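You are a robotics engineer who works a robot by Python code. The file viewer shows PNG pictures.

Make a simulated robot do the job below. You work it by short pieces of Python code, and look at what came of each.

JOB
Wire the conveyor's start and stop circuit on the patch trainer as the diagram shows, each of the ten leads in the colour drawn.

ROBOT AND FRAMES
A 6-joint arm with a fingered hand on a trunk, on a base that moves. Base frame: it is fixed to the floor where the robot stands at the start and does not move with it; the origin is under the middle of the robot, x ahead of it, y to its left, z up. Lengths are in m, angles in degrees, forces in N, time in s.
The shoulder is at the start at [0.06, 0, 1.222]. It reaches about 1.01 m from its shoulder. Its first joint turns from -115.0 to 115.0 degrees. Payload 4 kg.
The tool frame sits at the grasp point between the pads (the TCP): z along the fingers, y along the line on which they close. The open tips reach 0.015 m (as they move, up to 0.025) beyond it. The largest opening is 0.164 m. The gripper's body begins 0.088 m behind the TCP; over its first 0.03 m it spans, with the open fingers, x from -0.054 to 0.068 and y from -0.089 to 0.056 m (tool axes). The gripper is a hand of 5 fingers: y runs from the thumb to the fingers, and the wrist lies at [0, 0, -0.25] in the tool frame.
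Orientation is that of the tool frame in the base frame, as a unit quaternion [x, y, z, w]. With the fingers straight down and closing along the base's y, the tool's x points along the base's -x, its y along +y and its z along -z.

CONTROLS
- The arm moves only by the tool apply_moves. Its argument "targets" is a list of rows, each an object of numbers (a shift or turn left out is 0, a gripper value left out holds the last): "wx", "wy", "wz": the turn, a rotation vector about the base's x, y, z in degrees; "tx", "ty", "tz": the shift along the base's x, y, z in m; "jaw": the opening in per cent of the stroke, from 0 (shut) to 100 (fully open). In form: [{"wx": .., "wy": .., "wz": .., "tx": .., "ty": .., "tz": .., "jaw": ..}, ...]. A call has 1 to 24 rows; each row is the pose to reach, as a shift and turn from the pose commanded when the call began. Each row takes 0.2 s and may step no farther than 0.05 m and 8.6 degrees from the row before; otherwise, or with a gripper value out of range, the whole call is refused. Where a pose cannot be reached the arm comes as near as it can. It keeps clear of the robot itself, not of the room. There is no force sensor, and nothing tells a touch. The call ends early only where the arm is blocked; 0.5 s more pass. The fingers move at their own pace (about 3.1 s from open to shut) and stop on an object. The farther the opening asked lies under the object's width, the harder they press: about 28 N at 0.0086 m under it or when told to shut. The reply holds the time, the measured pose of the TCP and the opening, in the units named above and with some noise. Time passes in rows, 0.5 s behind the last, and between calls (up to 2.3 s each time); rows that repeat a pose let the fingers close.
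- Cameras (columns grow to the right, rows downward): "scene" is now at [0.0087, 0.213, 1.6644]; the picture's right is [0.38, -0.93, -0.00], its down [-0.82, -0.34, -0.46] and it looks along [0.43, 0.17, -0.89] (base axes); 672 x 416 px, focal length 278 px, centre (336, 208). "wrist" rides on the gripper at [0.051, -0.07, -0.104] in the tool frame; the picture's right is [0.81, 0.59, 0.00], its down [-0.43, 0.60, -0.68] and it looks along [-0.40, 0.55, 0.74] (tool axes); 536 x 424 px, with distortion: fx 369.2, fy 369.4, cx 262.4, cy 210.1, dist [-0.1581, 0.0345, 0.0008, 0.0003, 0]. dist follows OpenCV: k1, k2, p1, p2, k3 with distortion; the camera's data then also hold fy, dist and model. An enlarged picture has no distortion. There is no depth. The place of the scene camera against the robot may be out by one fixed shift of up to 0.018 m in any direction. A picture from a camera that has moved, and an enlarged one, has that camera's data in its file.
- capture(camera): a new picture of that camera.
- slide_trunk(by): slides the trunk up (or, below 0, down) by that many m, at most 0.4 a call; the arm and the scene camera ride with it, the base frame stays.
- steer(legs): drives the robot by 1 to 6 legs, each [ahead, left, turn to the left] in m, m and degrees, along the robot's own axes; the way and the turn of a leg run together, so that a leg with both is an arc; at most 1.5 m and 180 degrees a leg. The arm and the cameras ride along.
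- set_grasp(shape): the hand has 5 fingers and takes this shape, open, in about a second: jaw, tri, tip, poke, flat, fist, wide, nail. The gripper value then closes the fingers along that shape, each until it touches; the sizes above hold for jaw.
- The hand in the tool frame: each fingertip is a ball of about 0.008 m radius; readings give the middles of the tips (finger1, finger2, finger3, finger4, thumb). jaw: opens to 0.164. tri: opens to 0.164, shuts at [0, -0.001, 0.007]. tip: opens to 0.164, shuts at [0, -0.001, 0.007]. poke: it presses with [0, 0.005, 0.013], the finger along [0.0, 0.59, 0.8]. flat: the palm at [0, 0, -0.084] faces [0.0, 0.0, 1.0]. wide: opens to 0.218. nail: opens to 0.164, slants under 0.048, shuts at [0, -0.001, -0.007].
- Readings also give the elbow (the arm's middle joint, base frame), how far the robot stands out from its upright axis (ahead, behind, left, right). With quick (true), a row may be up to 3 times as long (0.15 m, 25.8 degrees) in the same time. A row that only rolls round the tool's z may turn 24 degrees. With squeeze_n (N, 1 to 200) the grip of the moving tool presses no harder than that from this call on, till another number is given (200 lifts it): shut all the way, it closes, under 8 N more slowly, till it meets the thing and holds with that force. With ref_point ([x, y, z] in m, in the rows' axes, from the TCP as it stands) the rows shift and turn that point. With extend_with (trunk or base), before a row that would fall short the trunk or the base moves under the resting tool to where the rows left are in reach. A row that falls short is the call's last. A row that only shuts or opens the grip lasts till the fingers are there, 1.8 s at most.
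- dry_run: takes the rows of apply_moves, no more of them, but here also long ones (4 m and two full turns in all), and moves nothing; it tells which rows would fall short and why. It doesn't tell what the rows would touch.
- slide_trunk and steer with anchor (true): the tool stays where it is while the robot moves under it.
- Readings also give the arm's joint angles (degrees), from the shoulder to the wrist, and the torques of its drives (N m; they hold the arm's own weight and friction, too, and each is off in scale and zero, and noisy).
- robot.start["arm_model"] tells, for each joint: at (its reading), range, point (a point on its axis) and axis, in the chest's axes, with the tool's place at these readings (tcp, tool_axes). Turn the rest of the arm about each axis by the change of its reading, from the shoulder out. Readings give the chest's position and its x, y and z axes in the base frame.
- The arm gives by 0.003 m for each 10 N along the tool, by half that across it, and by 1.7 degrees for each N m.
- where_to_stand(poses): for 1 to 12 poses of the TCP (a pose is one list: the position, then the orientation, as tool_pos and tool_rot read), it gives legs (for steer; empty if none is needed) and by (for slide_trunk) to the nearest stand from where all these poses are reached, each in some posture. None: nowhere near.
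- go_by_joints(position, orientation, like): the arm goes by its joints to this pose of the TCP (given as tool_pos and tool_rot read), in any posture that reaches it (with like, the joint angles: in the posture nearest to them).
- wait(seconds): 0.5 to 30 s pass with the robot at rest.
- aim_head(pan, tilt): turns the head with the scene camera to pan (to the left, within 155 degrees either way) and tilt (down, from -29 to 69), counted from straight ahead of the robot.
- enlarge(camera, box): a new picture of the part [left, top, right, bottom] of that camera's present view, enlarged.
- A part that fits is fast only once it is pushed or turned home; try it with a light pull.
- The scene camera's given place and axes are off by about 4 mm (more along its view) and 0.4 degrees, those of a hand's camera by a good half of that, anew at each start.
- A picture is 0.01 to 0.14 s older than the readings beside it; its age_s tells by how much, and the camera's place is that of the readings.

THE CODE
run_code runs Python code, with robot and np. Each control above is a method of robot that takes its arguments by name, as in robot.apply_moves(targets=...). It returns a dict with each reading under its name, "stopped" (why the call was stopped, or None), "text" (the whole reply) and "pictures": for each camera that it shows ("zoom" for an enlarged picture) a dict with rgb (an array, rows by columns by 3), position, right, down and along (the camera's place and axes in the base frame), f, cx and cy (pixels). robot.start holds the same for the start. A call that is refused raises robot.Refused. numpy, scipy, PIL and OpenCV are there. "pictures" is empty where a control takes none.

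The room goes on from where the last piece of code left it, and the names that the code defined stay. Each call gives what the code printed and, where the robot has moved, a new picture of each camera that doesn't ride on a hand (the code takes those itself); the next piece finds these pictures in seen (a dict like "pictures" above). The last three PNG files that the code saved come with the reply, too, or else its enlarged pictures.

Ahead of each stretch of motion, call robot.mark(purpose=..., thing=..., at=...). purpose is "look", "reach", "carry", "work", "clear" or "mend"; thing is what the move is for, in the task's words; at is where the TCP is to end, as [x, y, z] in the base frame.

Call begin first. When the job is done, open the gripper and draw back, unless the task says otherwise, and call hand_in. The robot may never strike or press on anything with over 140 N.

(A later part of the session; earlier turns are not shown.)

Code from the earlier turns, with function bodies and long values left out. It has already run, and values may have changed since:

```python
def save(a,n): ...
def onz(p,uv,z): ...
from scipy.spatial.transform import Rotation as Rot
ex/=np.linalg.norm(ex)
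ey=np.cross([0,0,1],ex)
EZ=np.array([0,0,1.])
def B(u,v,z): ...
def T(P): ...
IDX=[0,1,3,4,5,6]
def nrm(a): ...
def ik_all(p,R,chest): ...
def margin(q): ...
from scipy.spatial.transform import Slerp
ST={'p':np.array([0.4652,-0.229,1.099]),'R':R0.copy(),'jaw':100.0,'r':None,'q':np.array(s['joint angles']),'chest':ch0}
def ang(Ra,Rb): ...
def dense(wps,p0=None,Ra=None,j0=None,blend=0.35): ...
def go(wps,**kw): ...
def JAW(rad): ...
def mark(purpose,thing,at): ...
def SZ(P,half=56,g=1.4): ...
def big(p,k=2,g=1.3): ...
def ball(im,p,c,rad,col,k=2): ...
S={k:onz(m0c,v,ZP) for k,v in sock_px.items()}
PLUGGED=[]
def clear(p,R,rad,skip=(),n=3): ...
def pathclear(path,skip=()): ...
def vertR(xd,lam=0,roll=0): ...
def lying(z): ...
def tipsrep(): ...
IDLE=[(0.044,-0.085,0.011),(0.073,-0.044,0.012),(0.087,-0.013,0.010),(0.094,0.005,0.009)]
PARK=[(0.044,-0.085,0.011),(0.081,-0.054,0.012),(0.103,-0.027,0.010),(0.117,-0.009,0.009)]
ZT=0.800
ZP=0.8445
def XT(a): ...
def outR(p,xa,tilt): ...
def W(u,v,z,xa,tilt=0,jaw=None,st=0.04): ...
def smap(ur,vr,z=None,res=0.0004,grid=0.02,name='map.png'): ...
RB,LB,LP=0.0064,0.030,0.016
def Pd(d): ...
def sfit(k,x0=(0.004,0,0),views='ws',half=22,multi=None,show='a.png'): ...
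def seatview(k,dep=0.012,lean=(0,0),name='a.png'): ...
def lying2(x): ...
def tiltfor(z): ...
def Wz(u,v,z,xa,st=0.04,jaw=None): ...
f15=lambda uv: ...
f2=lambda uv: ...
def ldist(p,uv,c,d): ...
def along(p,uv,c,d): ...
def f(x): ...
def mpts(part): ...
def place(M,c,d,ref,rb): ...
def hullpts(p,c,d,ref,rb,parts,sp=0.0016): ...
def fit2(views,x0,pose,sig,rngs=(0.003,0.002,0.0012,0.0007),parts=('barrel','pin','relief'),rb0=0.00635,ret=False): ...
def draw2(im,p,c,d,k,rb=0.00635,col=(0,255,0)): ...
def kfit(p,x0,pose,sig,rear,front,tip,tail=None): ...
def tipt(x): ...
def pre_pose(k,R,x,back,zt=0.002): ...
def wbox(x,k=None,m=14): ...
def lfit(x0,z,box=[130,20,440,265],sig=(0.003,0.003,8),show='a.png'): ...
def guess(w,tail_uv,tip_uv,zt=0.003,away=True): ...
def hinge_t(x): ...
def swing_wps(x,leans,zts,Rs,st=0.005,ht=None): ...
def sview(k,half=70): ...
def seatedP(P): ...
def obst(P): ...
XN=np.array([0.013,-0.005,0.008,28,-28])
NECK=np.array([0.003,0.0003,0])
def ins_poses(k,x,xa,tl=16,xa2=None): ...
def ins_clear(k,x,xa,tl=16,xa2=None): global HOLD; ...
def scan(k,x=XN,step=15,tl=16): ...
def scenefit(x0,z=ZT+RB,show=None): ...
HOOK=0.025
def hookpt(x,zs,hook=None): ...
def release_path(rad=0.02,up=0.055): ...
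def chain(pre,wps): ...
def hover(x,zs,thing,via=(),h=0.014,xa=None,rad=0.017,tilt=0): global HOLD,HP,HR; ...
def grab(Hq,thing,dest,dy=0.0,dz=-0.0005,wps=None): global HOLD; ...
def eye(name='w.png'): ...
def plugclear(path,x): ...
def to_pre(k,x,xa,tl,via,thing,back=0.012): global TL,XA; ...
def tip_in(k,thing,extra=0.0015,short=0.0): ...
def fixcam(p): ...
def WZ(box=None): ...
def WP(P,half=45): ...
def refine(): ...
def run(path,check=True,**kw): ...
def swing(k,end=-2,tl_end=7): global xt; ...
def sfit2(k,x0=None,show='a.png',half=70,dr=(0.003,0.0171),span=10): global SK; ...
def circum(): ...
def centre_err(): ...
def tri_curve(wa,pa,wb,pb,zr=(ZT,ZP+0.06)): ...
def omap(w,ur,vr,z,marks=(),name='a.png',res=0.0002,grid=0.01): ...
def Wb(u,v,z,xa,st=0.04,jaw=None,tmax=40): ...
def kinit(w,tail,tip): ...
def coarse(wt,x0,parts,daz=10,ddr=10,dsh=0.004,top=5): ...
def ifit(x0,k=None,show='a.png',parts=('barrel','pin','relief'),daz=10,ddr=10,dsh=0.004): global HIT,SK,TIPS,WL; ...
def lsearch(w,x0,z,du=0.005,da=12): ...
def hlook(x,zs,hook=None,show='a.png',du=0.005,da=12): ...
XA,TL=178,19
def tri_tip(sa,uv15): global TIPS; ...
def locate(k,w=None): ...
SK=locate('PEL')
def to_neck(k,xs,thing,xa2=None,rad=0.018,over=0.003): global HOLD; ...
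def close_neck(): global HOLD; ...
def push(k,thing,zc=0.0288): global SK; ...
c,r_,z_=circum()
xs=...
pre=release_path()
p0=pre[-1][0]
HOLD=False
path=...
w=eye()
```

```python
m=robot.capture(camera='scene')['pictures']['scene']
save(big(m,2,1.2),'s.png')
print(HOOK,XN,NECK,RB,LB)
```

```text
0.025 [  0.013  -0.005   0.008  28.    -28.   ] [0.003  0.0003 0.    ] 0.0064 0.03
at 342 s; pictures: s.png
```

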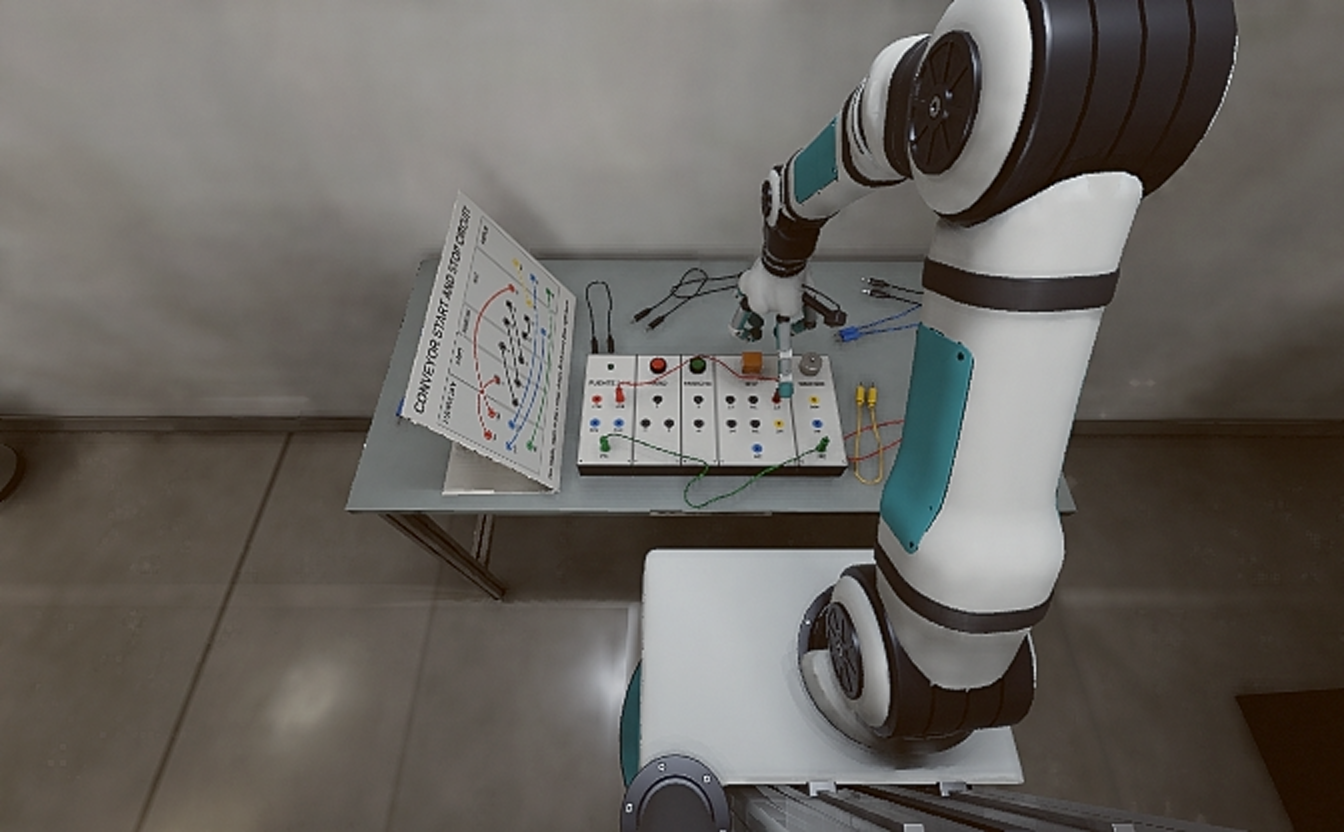

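```python
HOOK=0.035
xg=np.array([0.287,0.310,7.])
HP=hookpt(xg,ZT); print(np.round(T(HP),4))
for xa in (340,345,350,355,360,367):
    for tl in (0,5,8):
        R=outR(HP,xa,tl); so=ik_all(HP,R,ST['chest'])
        print(xa,tl,clear(HP,R,0.017,skip=('bench',),n=2),clear(HP,R,0.017,n=1),[ (np.round(q[IDX]).astype(int).tolist(),round(margin(q))) for q in so if margin(q)>0][:1])
print(PARK,IDLE)
m=smap((-0.06,0.36),(0.10,0.39),name='map.png')
```

```text
[0.2371 0.3039 0.803 ]
340 0 [(0.0051, 'wall', 'tip198'), (0.1351, 'box', 'f54')] [(-0.012, 'bench', 'tip54')] [([-5, 94, 17, 0, 69, -155], 12)]
340 5 [(0.0062, 'wall', 'tip198'), (0.1318, 'box', 'f54')] [(-0.0134, 'bench', 'tip54')] [([-5, 82, 39, 0, 54, -155], 17)]
340 8 [(0.0071, 'wall', 'tip198'), (0.13, 'box', 'f54')] [(-0.0143, 'bench', 'tip54')] [([-5, 79, 46, 0, 47, -155], 17)]
345 0 [(0.0117, 'wall', 'cam'), (0.1367, 'box', 'f54')] [(-0.012, 'bench', 'tip54')] [([-5, 94, 17, 0, 69, -160], 12)]
345 5 [(0.0145, 'wall', 'tip198'), (0.1334, 'box', 'f54')] [(-0.0134, 'bench', 'tip54')] [([-5, 82, 39, 0, 54, -160], 12)]
345 8 [(0.0154, 'wall', 'tip198'), (0.1316, 'box', 'f54')] [(-0.0142, 'bench', 'tip54')] [([-5, 79, 46, 0, 47, -160], 12)]
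350 0 [(0.006, 'wall', 'cam'), (0.1387, 'box', 'f54')] [(-0.012, 'bench', 'tip54')] [([-5, 94, 17, 0, 69, -165], 7)]
350 5 [(0.0159, 'wall', 'cam'), (0.1354, 'box', 'f54')] [(-0.0134, 'bench', 'tip54')] [([-5, 82, 39, 0, 54, -165], 7)]
350 8 [(0.0221, 'wall', 'cam'), (0.1336, 'box', 'f54')] [(-0.0141, 'bench', 'tip54')] [([-5, 79, 46, 0, 47, -165], 7)]
355 0 [(0.0007, 'wall', 'cam'), (0.1412, 'box', 'f54')] [(-0.012, 'bench', 'tip54')] [([-5, 94, 17, 0, 69, -170], 2)]
355 5 [(0.0107, 'wall', 'cam'), (0.1378, 'box', 'f54')] [(-0.0133, 'bench', 'tip54')] [([-5, 82, 39, 0, 54, -170], 2)]
355 8 [(0.0168, 'wall', 'cam'), (0.136, 'box', 'f54')] [(-0.0141, 'bench', 'tip54')] [([-5, 79, 46, 0, 47, -170], 2)]
360 0 [(-0.0041, 'wall', 'cam'), (0.1439, 'box', 'f54')] [(-0.012, 'bench', 'tip54')] []
360 5 [(0.0059, 'wall', 'cam'), (0.1406, 'box', 'f126')] [(-0.0132, 'bench', 'tip54')] []
360 8 [(0.0121, 'wall', 'cam'), (0.1387, 'box', 'f126')] [(-0.014, 'bench', 'tip54')] []
367 0 [(-0.0098, 'wall', 'cam'), (0.1401, 'box', 'f126')] [(-0.012, 'bench', 'tip54')] []
367 5 [(0.0002, 'wall', 'cam'), (0.1368, 'box', 'f126')] [(-0.0132, 'bench', 'tip126')] []
367 8 [(0.0064, 'wall', 'cam'), (0.1349, 'box', 'f126')] [(-0.0139, 'bench', 'tip126')] []
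[(0.044, -0.085, 0.011), (0.081, -0.054, 0.012), (0.103, -0.027, 0.01), (0.117, -0.009, 0.009)] [(0.044, -0.085, 0.011), (0.073, -0.044, 0.012), (0.087, -0.013, 0.01), (0.094, 0.005, 0.009)]
at 342 s; pictures: map.png
```

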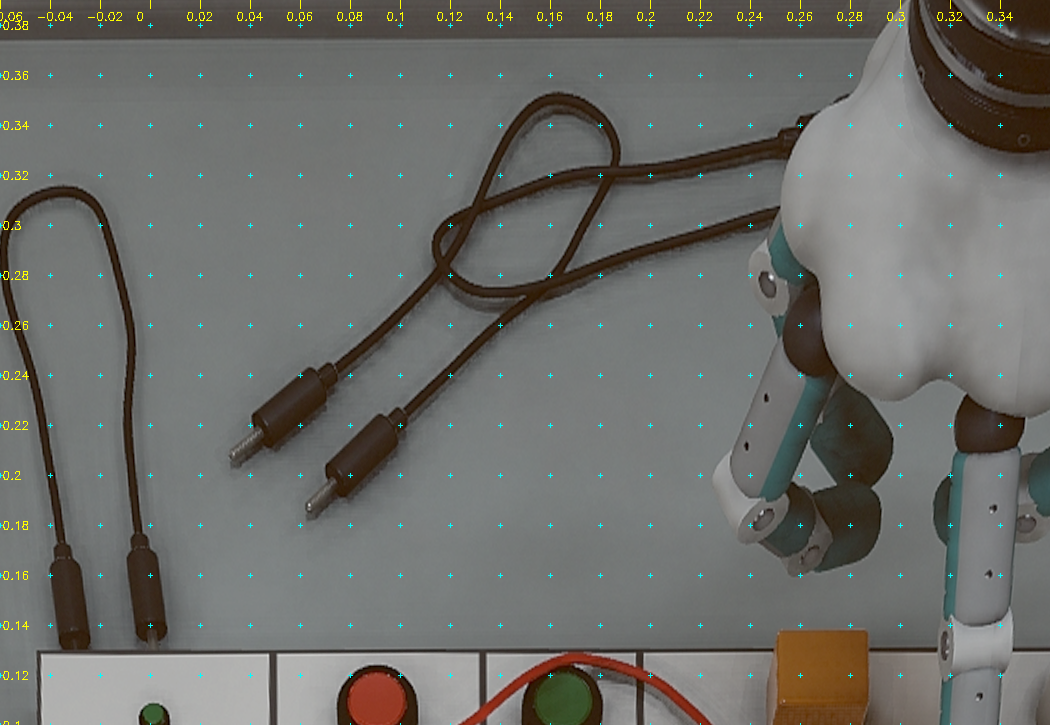

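```python
THING='black lead (14 to A1)'
hover(xg,ZT,THING,via=[W(0.245,0.22,0.93,330,3,st=0.045)],h=0.016,xa=350,tilt=5)
xg,Hq=hlook(xg,ZT,0.035,du=0.008,da=14)
w=eye()
```

```text
15 [((0.0026, 'bench', 'tip54'), 14), ((0.0159, 'wall', 'cam'), 13)] [(0.0159, 'wall', 'cam'), (0.1354, 'box', 'f54'), (0.1485, 'relay', 'f54')]
t 345.5 err mm [-1.1  0.3 -1.6] deg 0.32 w 0.0188 q [  -5   79   43    0   53 -164]
plug [0.2845 0.3144 6.7838] sc 0.52 hook in tool [-1.9 -2.7 14.7] rear in tool [ 31.5 -13.3  11.4]
at 346 s; pictures: scene, a.png, w.png
```

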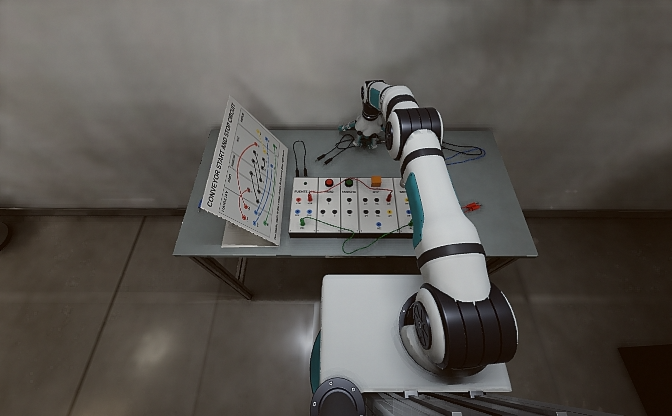

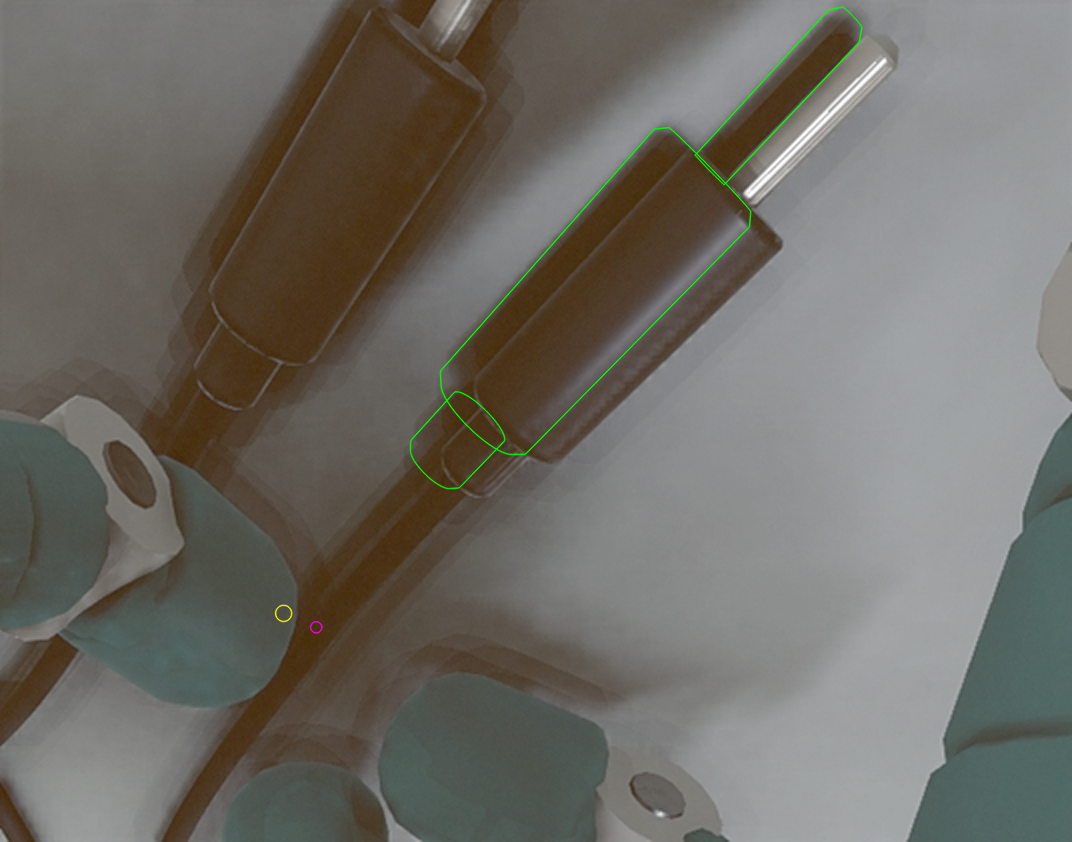

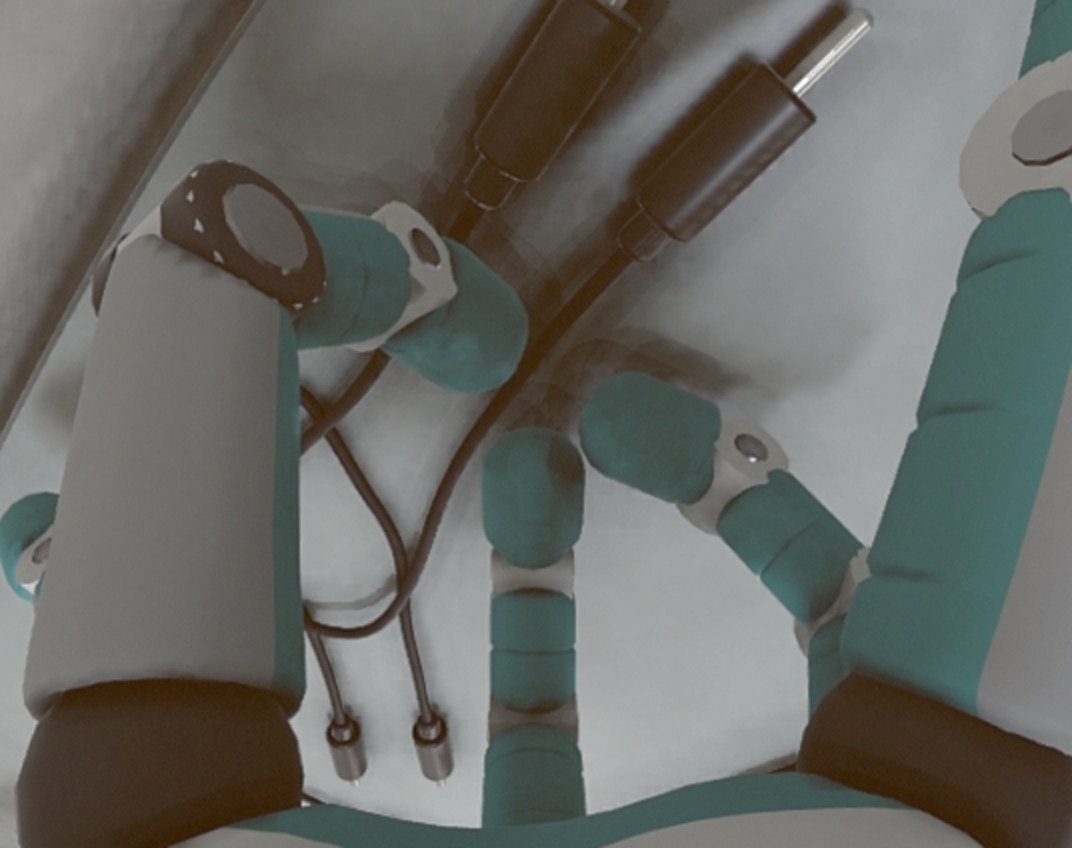

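```python
def lman(w,tip,tail,zs,hook,show='a.png',sc2=2):
    z=zs+RB; a=onz(w,f2(tip),z); b=onz(w,f2(tail),z); d=nrm(a-b); print('len %.1f'%(1000*np.linalg.norm(a-b)))
    c=((a-0.0307*d)+(b+0.023*d))/2; x0=np.r_[T(c)[:2],np.degrees(np.arctan2(d@ey,d@ex))]
    x,sc,rb=fit2([w],x0,lying(z),(0.0008,0.0008,2),rngs=(0.0006,0.0004)); c,d=lying(z)(x); Hq=hookpt(x,zs,hook)
    im=big(w,2,1.8); draw2(im,w,c,d,2,rb); ball(im,w,Hq,0.001,(255,255,0)); ball(im,w,np.r_[ST['pm'][:2],zs+0.003],0.0007,(255,0,255))
    if show: save(im,show)
    print('plug',np.round(x0,4),np.round(x,4),'sc %.2f'%sc,'hook in tool',np.round(1000*ST['Rm'].T@(Hq-ST['pm']),1),'rear in tool',np.round(1000*ST['Rm'].T@(c-0.0153*d-ST['pm']),1))
    return x,Hq
xg,Hq=lman(WL,(884,48),(466,475),ZT,0.035)
```

```text
len 52.1
plug [0.286  0.3108 6.1971] [0.2858 0.311  5.9681] sc 0.52 hook in tool [-0.2 -0.3 14.4] rear in tool [ 33.4 -10.4  11.1]
at 346 s; pictures: a.png
```

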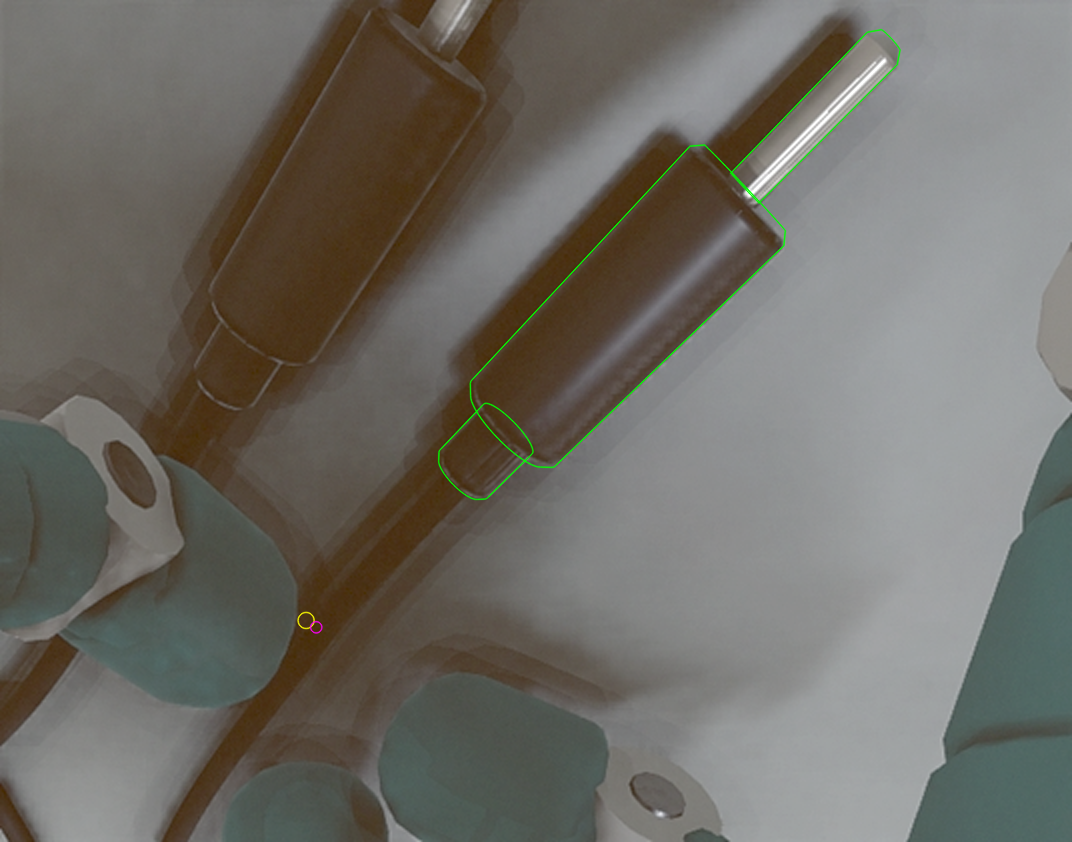

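```python
grab(Hq,THING,S['14']+0.045*EZ,dy=0.003,wps=[W(0.232,0.27,0.89,338,4,st=0.03),W(0.225,0.17,0.945,310,0,st=0.035)])
w=eye()
```

```text
t 347.4 err mm [ 0.1 -0.2  2.3] deg 0.30 w 0.0003 q [  -5   81   42    0   53 -164]
tips r [118.7   7.2   9.1 115.    7.3] az [ -18.    41.6  135.  -162.   -93.1] z [-11.3  -3.4  -2.9  -8.6  -3.9] tcp [0.2365 0.3024 0.8045] tq [-0.11, -38.87, -0.1, -8.34]
t 350.6 err mm [0.9 1.9 1. ] deg 0.42 w 0.0003 q [  -7   46   85    0   49 -122]
at 351 s; pictures: scene, w.png
```

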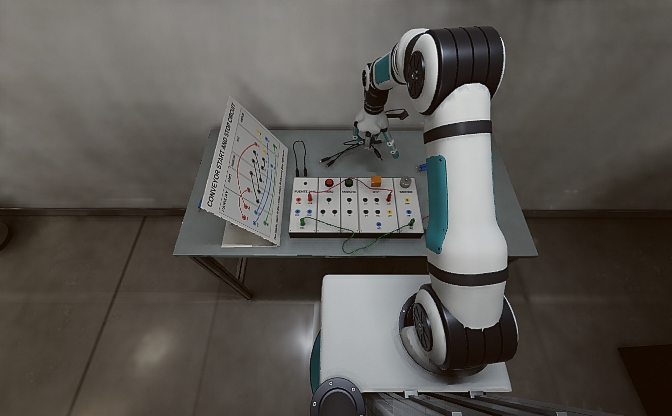

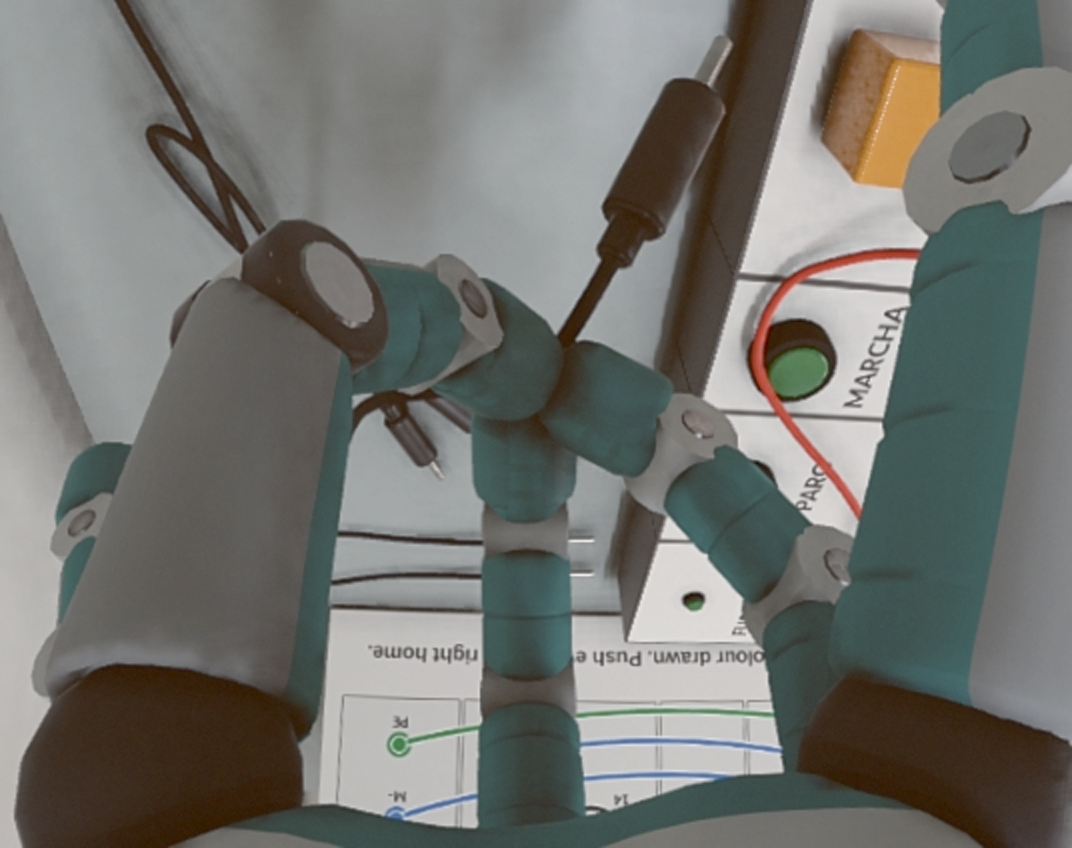

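```python
x0=kinit(w,(614,262),(726,38))
xt=ifit(x0,None,daz=4,ddr=4,dsh=0.002)
scan('14',xt,10,17)
```

```text
kinit [22.3 -7.5 12.8] [ 44.4 -14.8] 0.56 px 1.1
tail [21.7 -6.2 14.9] droop,az [ 42.9 -15.8] sc 0.58 rb 6.46 lean 47.4 dir -35
14 xa 0 plug dir 16 (0.0036, 'plug 23', 'tip-18', 5) margin 1
14 xa 30 plug dir 46 (0.0134, 'plug 23', 'f-18', 5) margin 9
14 xa 40 plug dir 56 (0.0035, 'relay', 'tip-18', 6) margin 20
14 xa 50 plug dir 66 (0.003, 'relay', 'tip-18', 6) margin 20
14 xa 60 plug dir 76 (0.003, 'relay', 'tip-18', 6) margin 20
14 xa 70 plug dir 86 (0.0132, 'relay', 'tip-18', 5) margin 20
14 xa 80 plug dir 96 (0.019, 'box', 'tip54', 5) margin 20
14 xa 90 plug dir 106 (0.0168, 'marcha', 'tip-18', 5) margin 20
14 xa 100 plug dir 116 (0.0152, 'marcha', 'tip-18', 5) margin 20
14 xa 110 plug dir 126 (0.019, 'box', 'tip54', 5) margin 20
14 xa 120 plug dir 136 (0.019, 'box', 'tip54', 5) margin 20
14 xa 130 plug dir 146 (0.019, 'box', 'tip54', 5) margin 20
14 xa 140 plug dir 156 (0.019, 'box', 'tip54', 5) margin 20
14 xa 150 plug dir 166 (0.019, 'box', 'tip54', 5) margin 20
14 xa 160 plug dir 176 (0.019, 'box', 'tip54', 5) margin 20
14 xa 170 plug dir 186 (0.019, 'box', 'tip54', 5) margin 20
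14 xa 180 plug dir 196 (0.019, 'box', 'tip54', 5) margin 20
14 xa 190 plug dir 206 (0.019, 'box', 'tip54', 5) margin 19
14 xa 200 plug dir 216 (0.019, 'box', 'tip54', 5) margin 18
14 xa 210 plug dir 226 (0.0144, 'plug 23', 'f198', 5) margin 17
14 xa 240 plug dir 256 (0.0042, 'plug 23', 'f198', 5) margin 15
14 xa 250 plug dir 266 (0.0107, 'relay', 'tip198', 6) margin 15
14 xa 260 plug dir 276 (0.003, 'relay', 'tip198', 6) margin 15
14 xa 290 plug dir 306 (0.0173, 'relay', 'tip198', 5) margin 15
14 xa 300 plug dir 316 (0.0182, 'marcha', 'tip198', 5) margin 16
14 xa 310 plug dir 326 (0.011, 'marcha', 'tip198', 5) margin 16
14 xa 320 plug dir 336 (0.0124, 'marcha', 'tip198', 5) margin 17
14 xa 330 plug dir 346 (0.019, 'box', 'tip54', 5) margin 11
14 xa 340 plug dir 356 (0.019, 'box', 'tip54', 5) margin 7
14 xa 350 plug dir 6 (0.019, 'box', 'tip54', 5) margin 1
at 351 s; pictures: a.png
```

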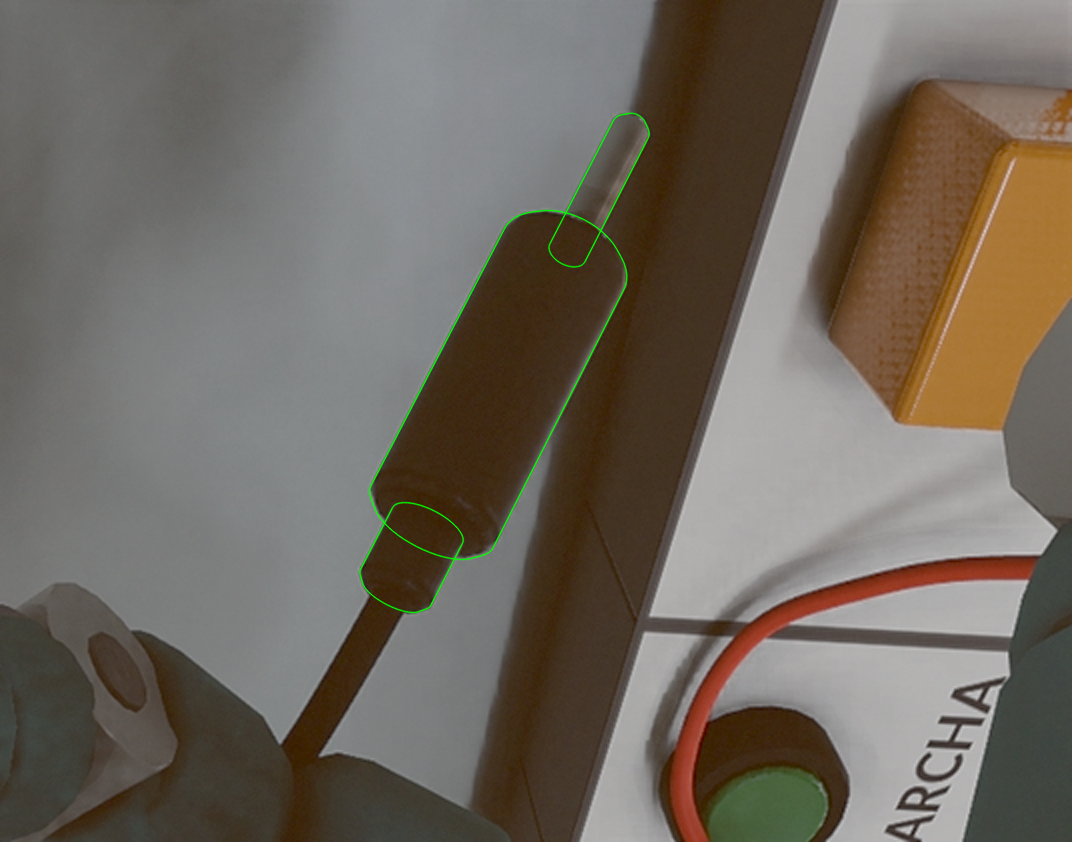

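```python
TAZ=xt[4]; k='14'
to_pre(k,xt,292,15,[W(0.212,0.08,0.965,297,0,st=0.035)],THING)
xt=ifit(xt,k)
w=eye()
```

```text
8 pre [ 0.195 -0.004  0.922] [((0.0389, 'box', 'tip-18'), 7), ((0.054, 'box', 'tip-18'), 6)] [(0.0107, 'box', 7), (0.025, 'box', 6)] ((0.019, 'box', 'tip54', 5), 17)
t 353.1 err mm [2.7 0.3 0.6] deg 0.41 w 0.0003 q [ -10   26  131   34   12 -135]
tail [21.9 -6.5 14.6] droop,az [ 44.3 -12.8] sc 0.57 rb 6.34 lean 31.1 dir -57
 sock off [0.1 1. ] r 8.13 ok 0.79 | tip-sock [ 5.9 -1.8 13.2] ray hit-sock [-0.  -1.8] tcp-sock [-20.1  35.   77.6]
at 353 s; pictures: scene, a.png, w.png
```

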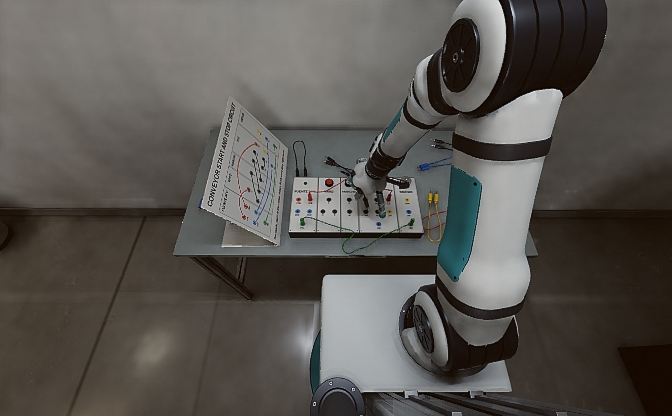

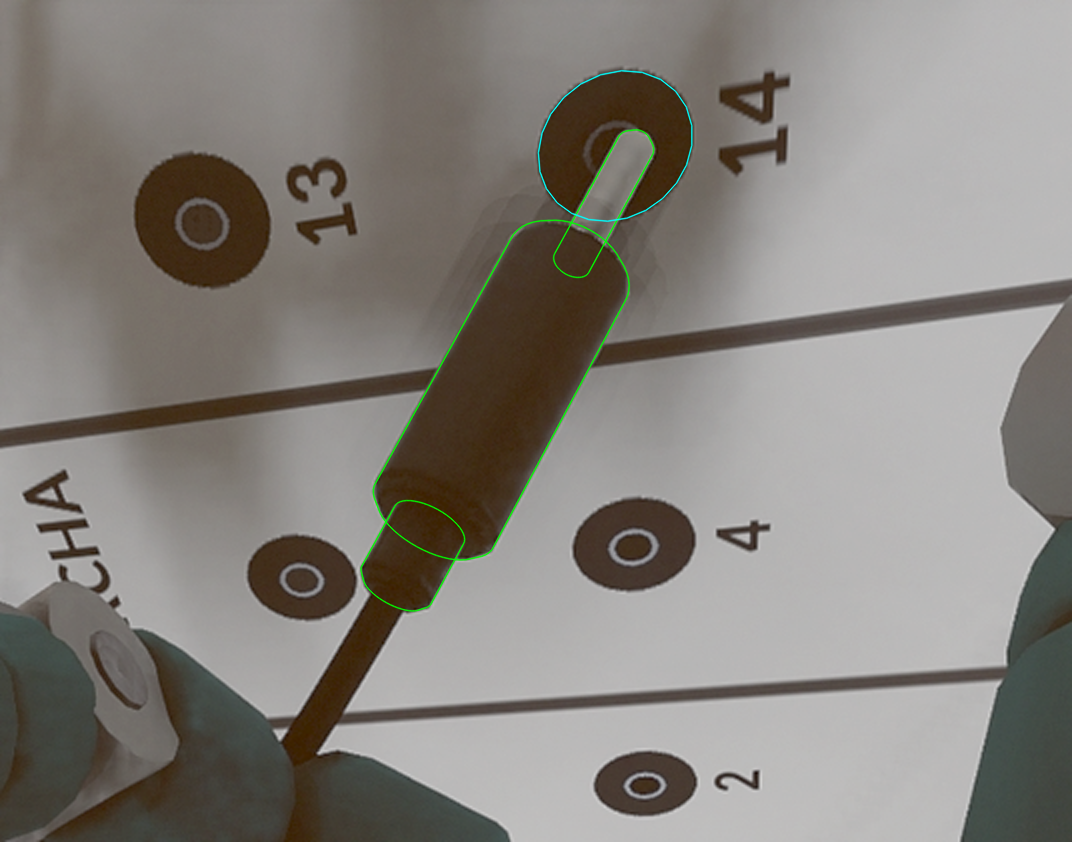

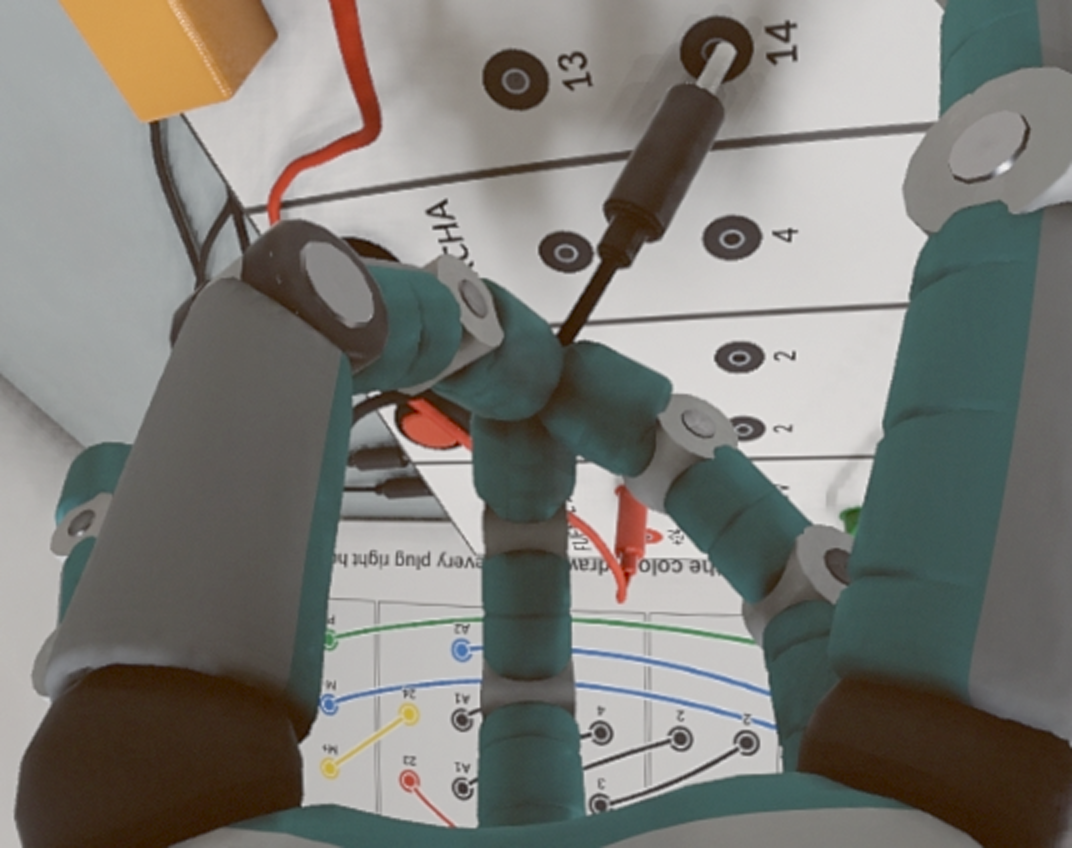

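```python
tip_in(k,THING)
xt=ifit(xt,k,daz=4,ddr=6,dsh=0.002)
s=SZ(S[k]+0.015*EZ,14); save(big(s,1.5,1.6),'s.png')
```

```text
move [ -6.6   1.9 -13. ]
t 354.2 err mm [ 1.8 -0.7 -0.1] deg 0.36 w 0.0003 q [ -11   28  130   38   11 -138]
tail [22.2 -7.2 13.6] droop,az [ 46.7 -11.3] sc 0.56 rb 6.27 lean 28.6 dir -59
 sock off [-0.6  0.2] r 8.12 ok 0.78 | tip-sock [-1.8  0.6 -0.8] ray hit-sock [-0.6  0.6] tcp-sock [-26.9  36.6  63.9]
at 354 s; pictures: scene, a.png, s.png
```

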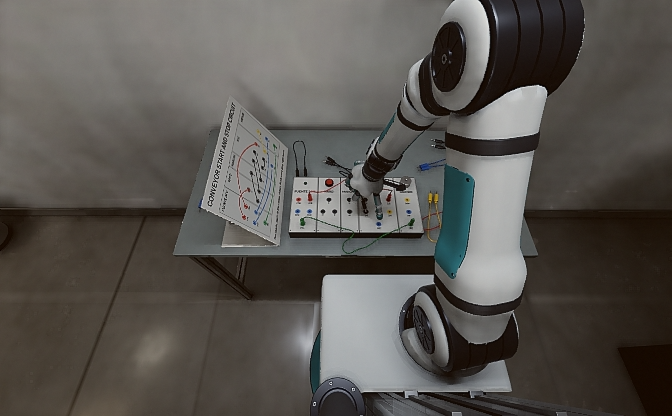

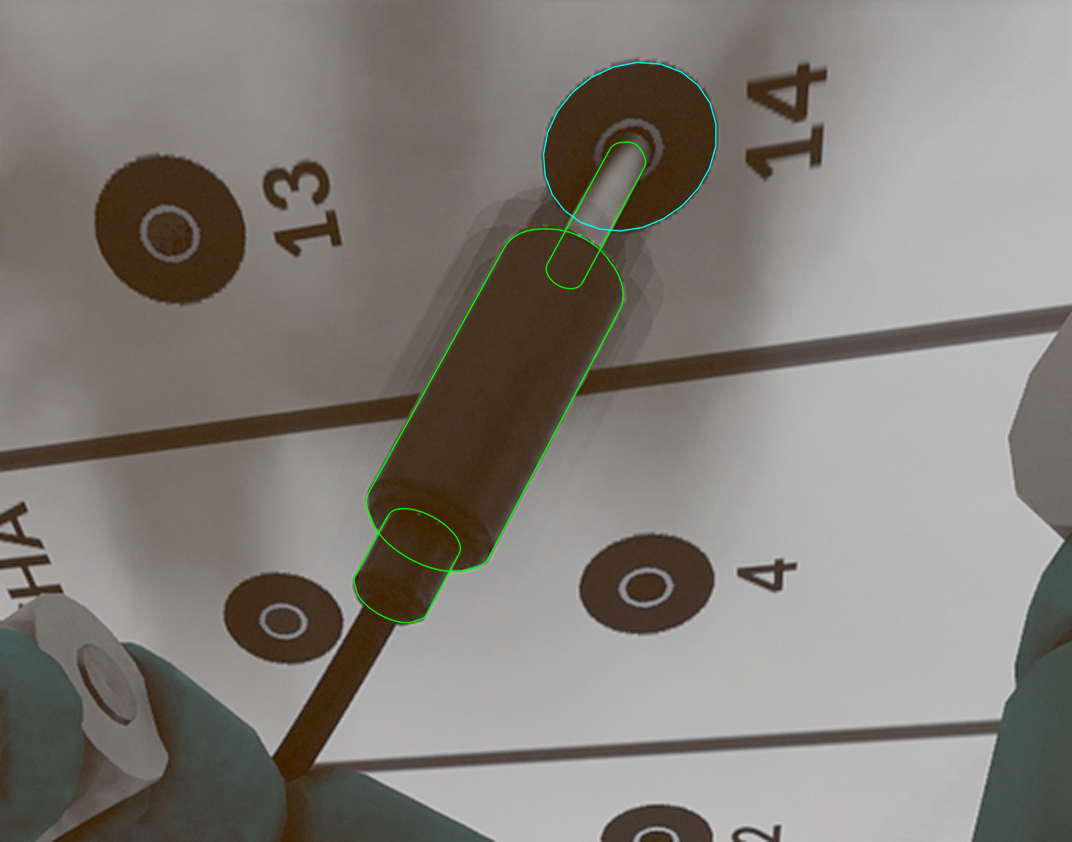

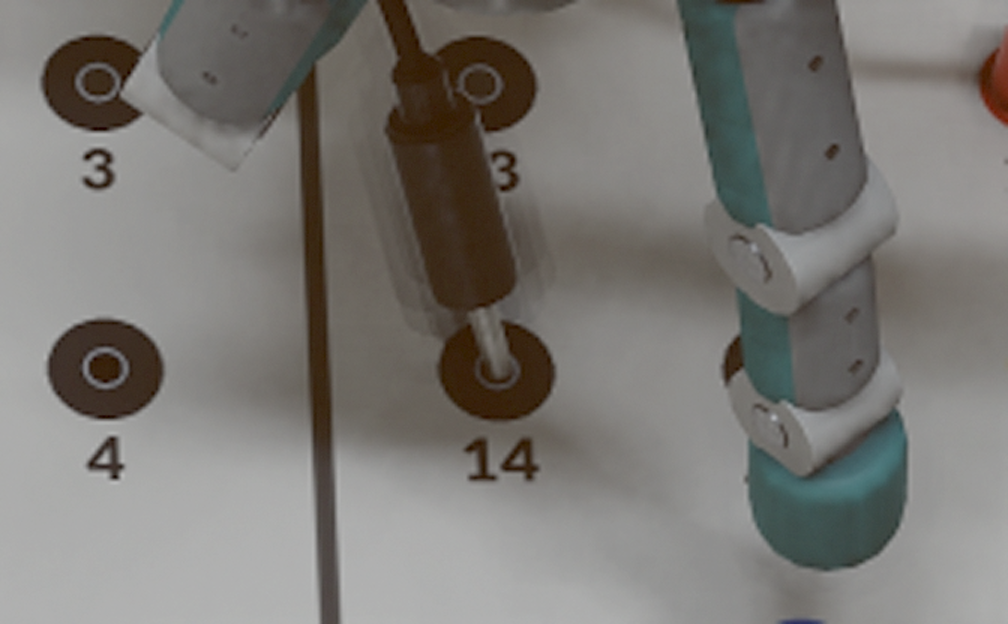

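```python
swing(k,end=0)
xs=sfit2(k,dr=(0.001,0.0171),span=12)
s=SZ(S[k]+0.015*EZ,14); save(big(s,1.5,1.6),'s.png')
```

```text
[[3.4, -3.6, 0.7], [5.1, -6.6, 0.4], [6.8, -9.8, -0.4], [8.7, -13.0, -1.7], [10.5, -16.3, -3.6]]
t 355.7 err mm [ 1.3  0.3 -0.2] deg 0.41 w 0.0003 q [ -12   29  128    9   17 -108]
depth 4.0 lean [-0.1 -3.2] sc 1.32 r 8.16 ok 0.65 | rear-sock [ 0.   2.5 41.9] tcp-sock [-16.   21.2  60.2] neck in tool [24.6 -8.4 11.6]
at 356 s; pictures: scene, a.png, s.png
```

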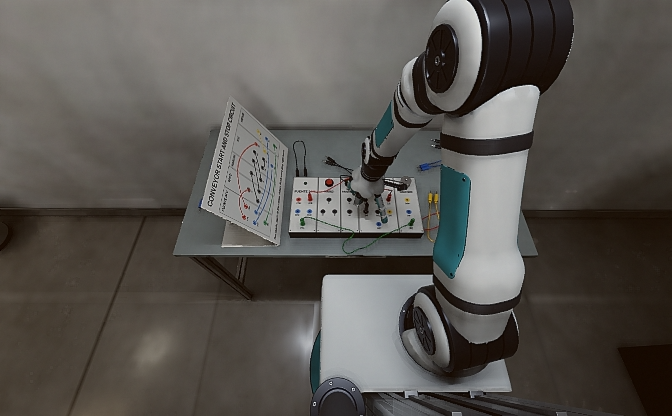

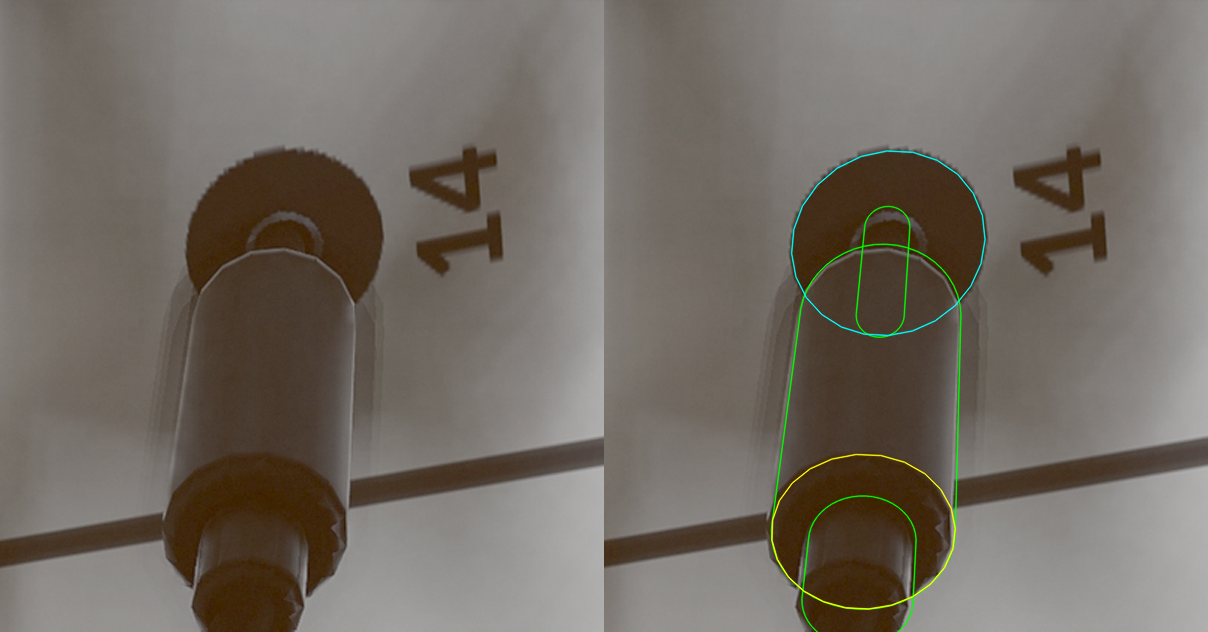

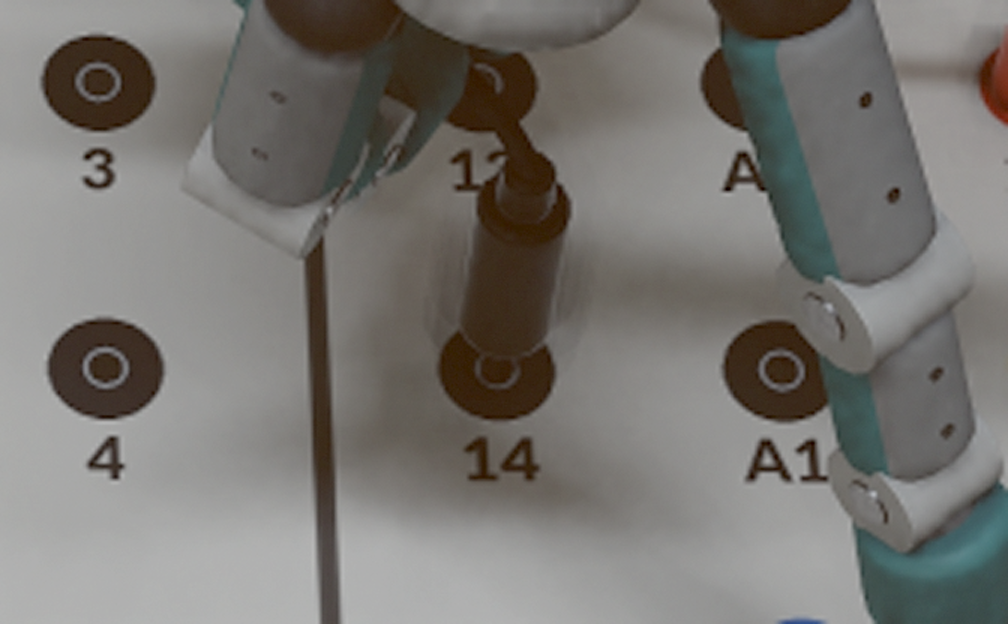

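```python
to_neck(k,xs,THING)
xs=sfit2(k,dr=(0.002,0.008))
```

```text
t 357.0 err mm [ 1.  -1.4 -1. ] deg 0.18 w 0.021 q [ -12   31  128    1   22 -100]
depth 2.3 lean [ 0.5 -6.4] sc 0.98 r 8.02 ok 0.85 | rear-sock [-0.4  5.2 43.5] tcp-sock [ 1.  -2.9 45.5] neck in tool [-8.5 -1.9 -1.6]
at 357 s; pictures: scene, a.png
```

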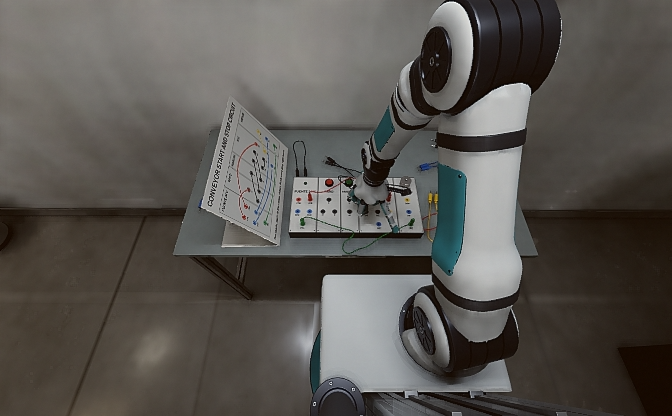

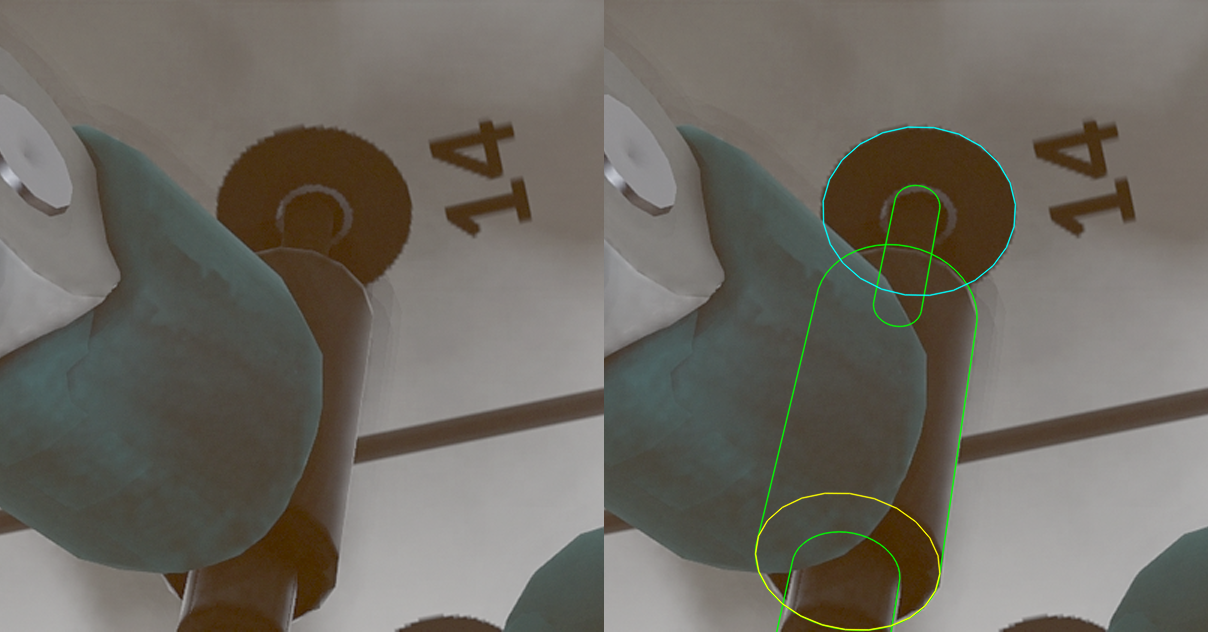

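```python
close_neck(); tipsrep(); e=centre_err()
xs=sfit2(k,dr=(0.002,0.010))
```

```text
t 359.3 err mm [ 2.3 -0.   0.3] deg 0.27 w 0.0 q [ -12   31  126    1   23 -100]
tips r [115.9   9.6   8.1 117.5   8.9] az [ -18.    49.7  136.  -162.5  -90. ] z [ -9.7  -5.8  -5.4 -10.   -5.7] tcp [ 0.2181 -0.0339  0.8922] tq [-0.78, -23.79, -0.21, -4.19]
cup [ 1.1 -0. ] r 8.9 z -5.6 off socket [1.5 5.7] height 47.7
depth 2.9 lean [-4.1 -5.5] sc 1.05 r 8.12 ok 0.72 | rear-sock [ 3.3  4.4 42.7] tcp-sock [ 0.2  5.2 47.7] neck in tool [ 1.7 -3.   1.3]
at 359 s; pictures: scene, a.png
```

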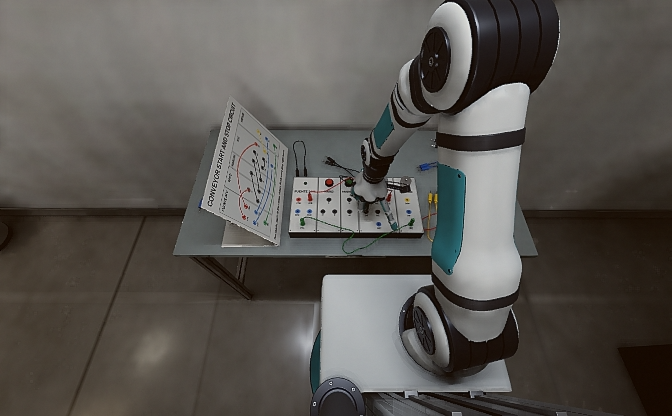

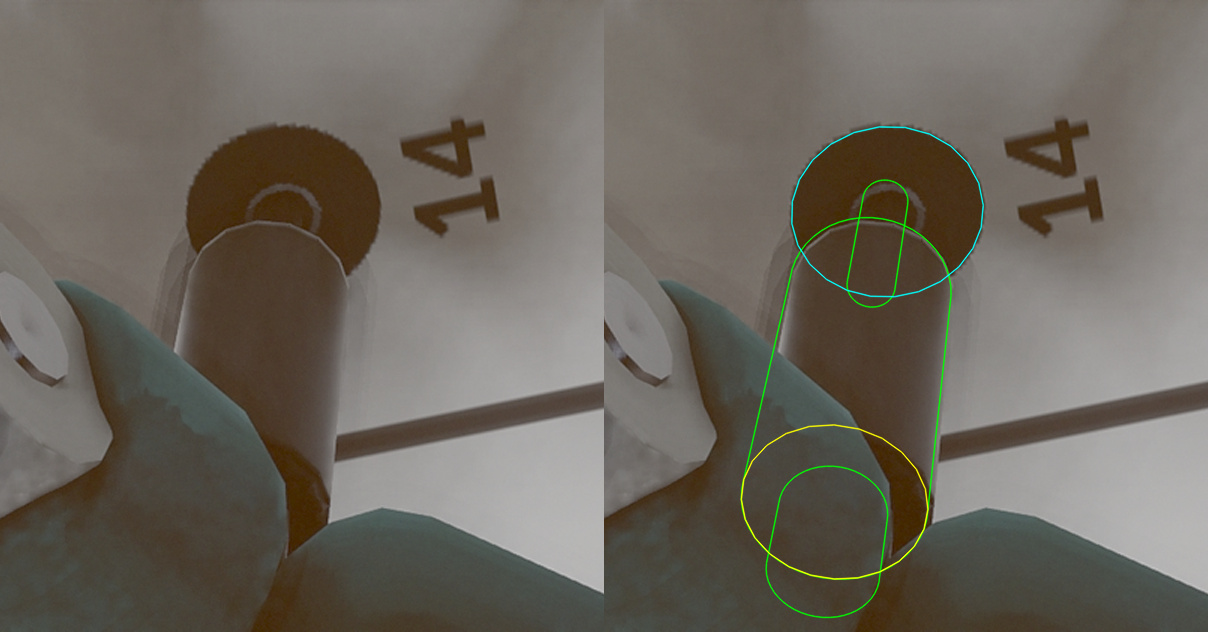

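```python
push(k,THING)
xs=sfit2(k,dr=(0.008,0.0171),span=4); e=centre_err(); tipsrep()
```

```text
cup [ 1.1 -0. ] r 8.9 z -5.6 off socket [0.7 4.2] height 47.7
t 361.0 err mm [ 2.1 -0.3  6.8] deg 0.27 w 0.0 q [ -12   33  126    1   21 -100]
depth 14.3 lean [ 2.8 -3.1] sc 0.85 r 8.16 ok 0.78 | rear-sock [-1.7  1.9 31.6] tcp-sock [-1.1  1.2 35.6] neck in tool [-1.   0.4  0.3]
cup [0.2 0.5] r 8.7 z -6.6 off socket [-1.5  0.8] height 35.6
tips r [102.7   9.3   8.9  99.    8.2] az [ -18.1   52.   132.3 -161.9  -94.9] z [ 1.9 -7.4 -5.7  2.4 -6.8] tcp [ 0.2172 -0.0383  0.8801] tq [-0.44, -15.25, -0.46, -1.55]
at 361 s; pictures: scene, a.png
```

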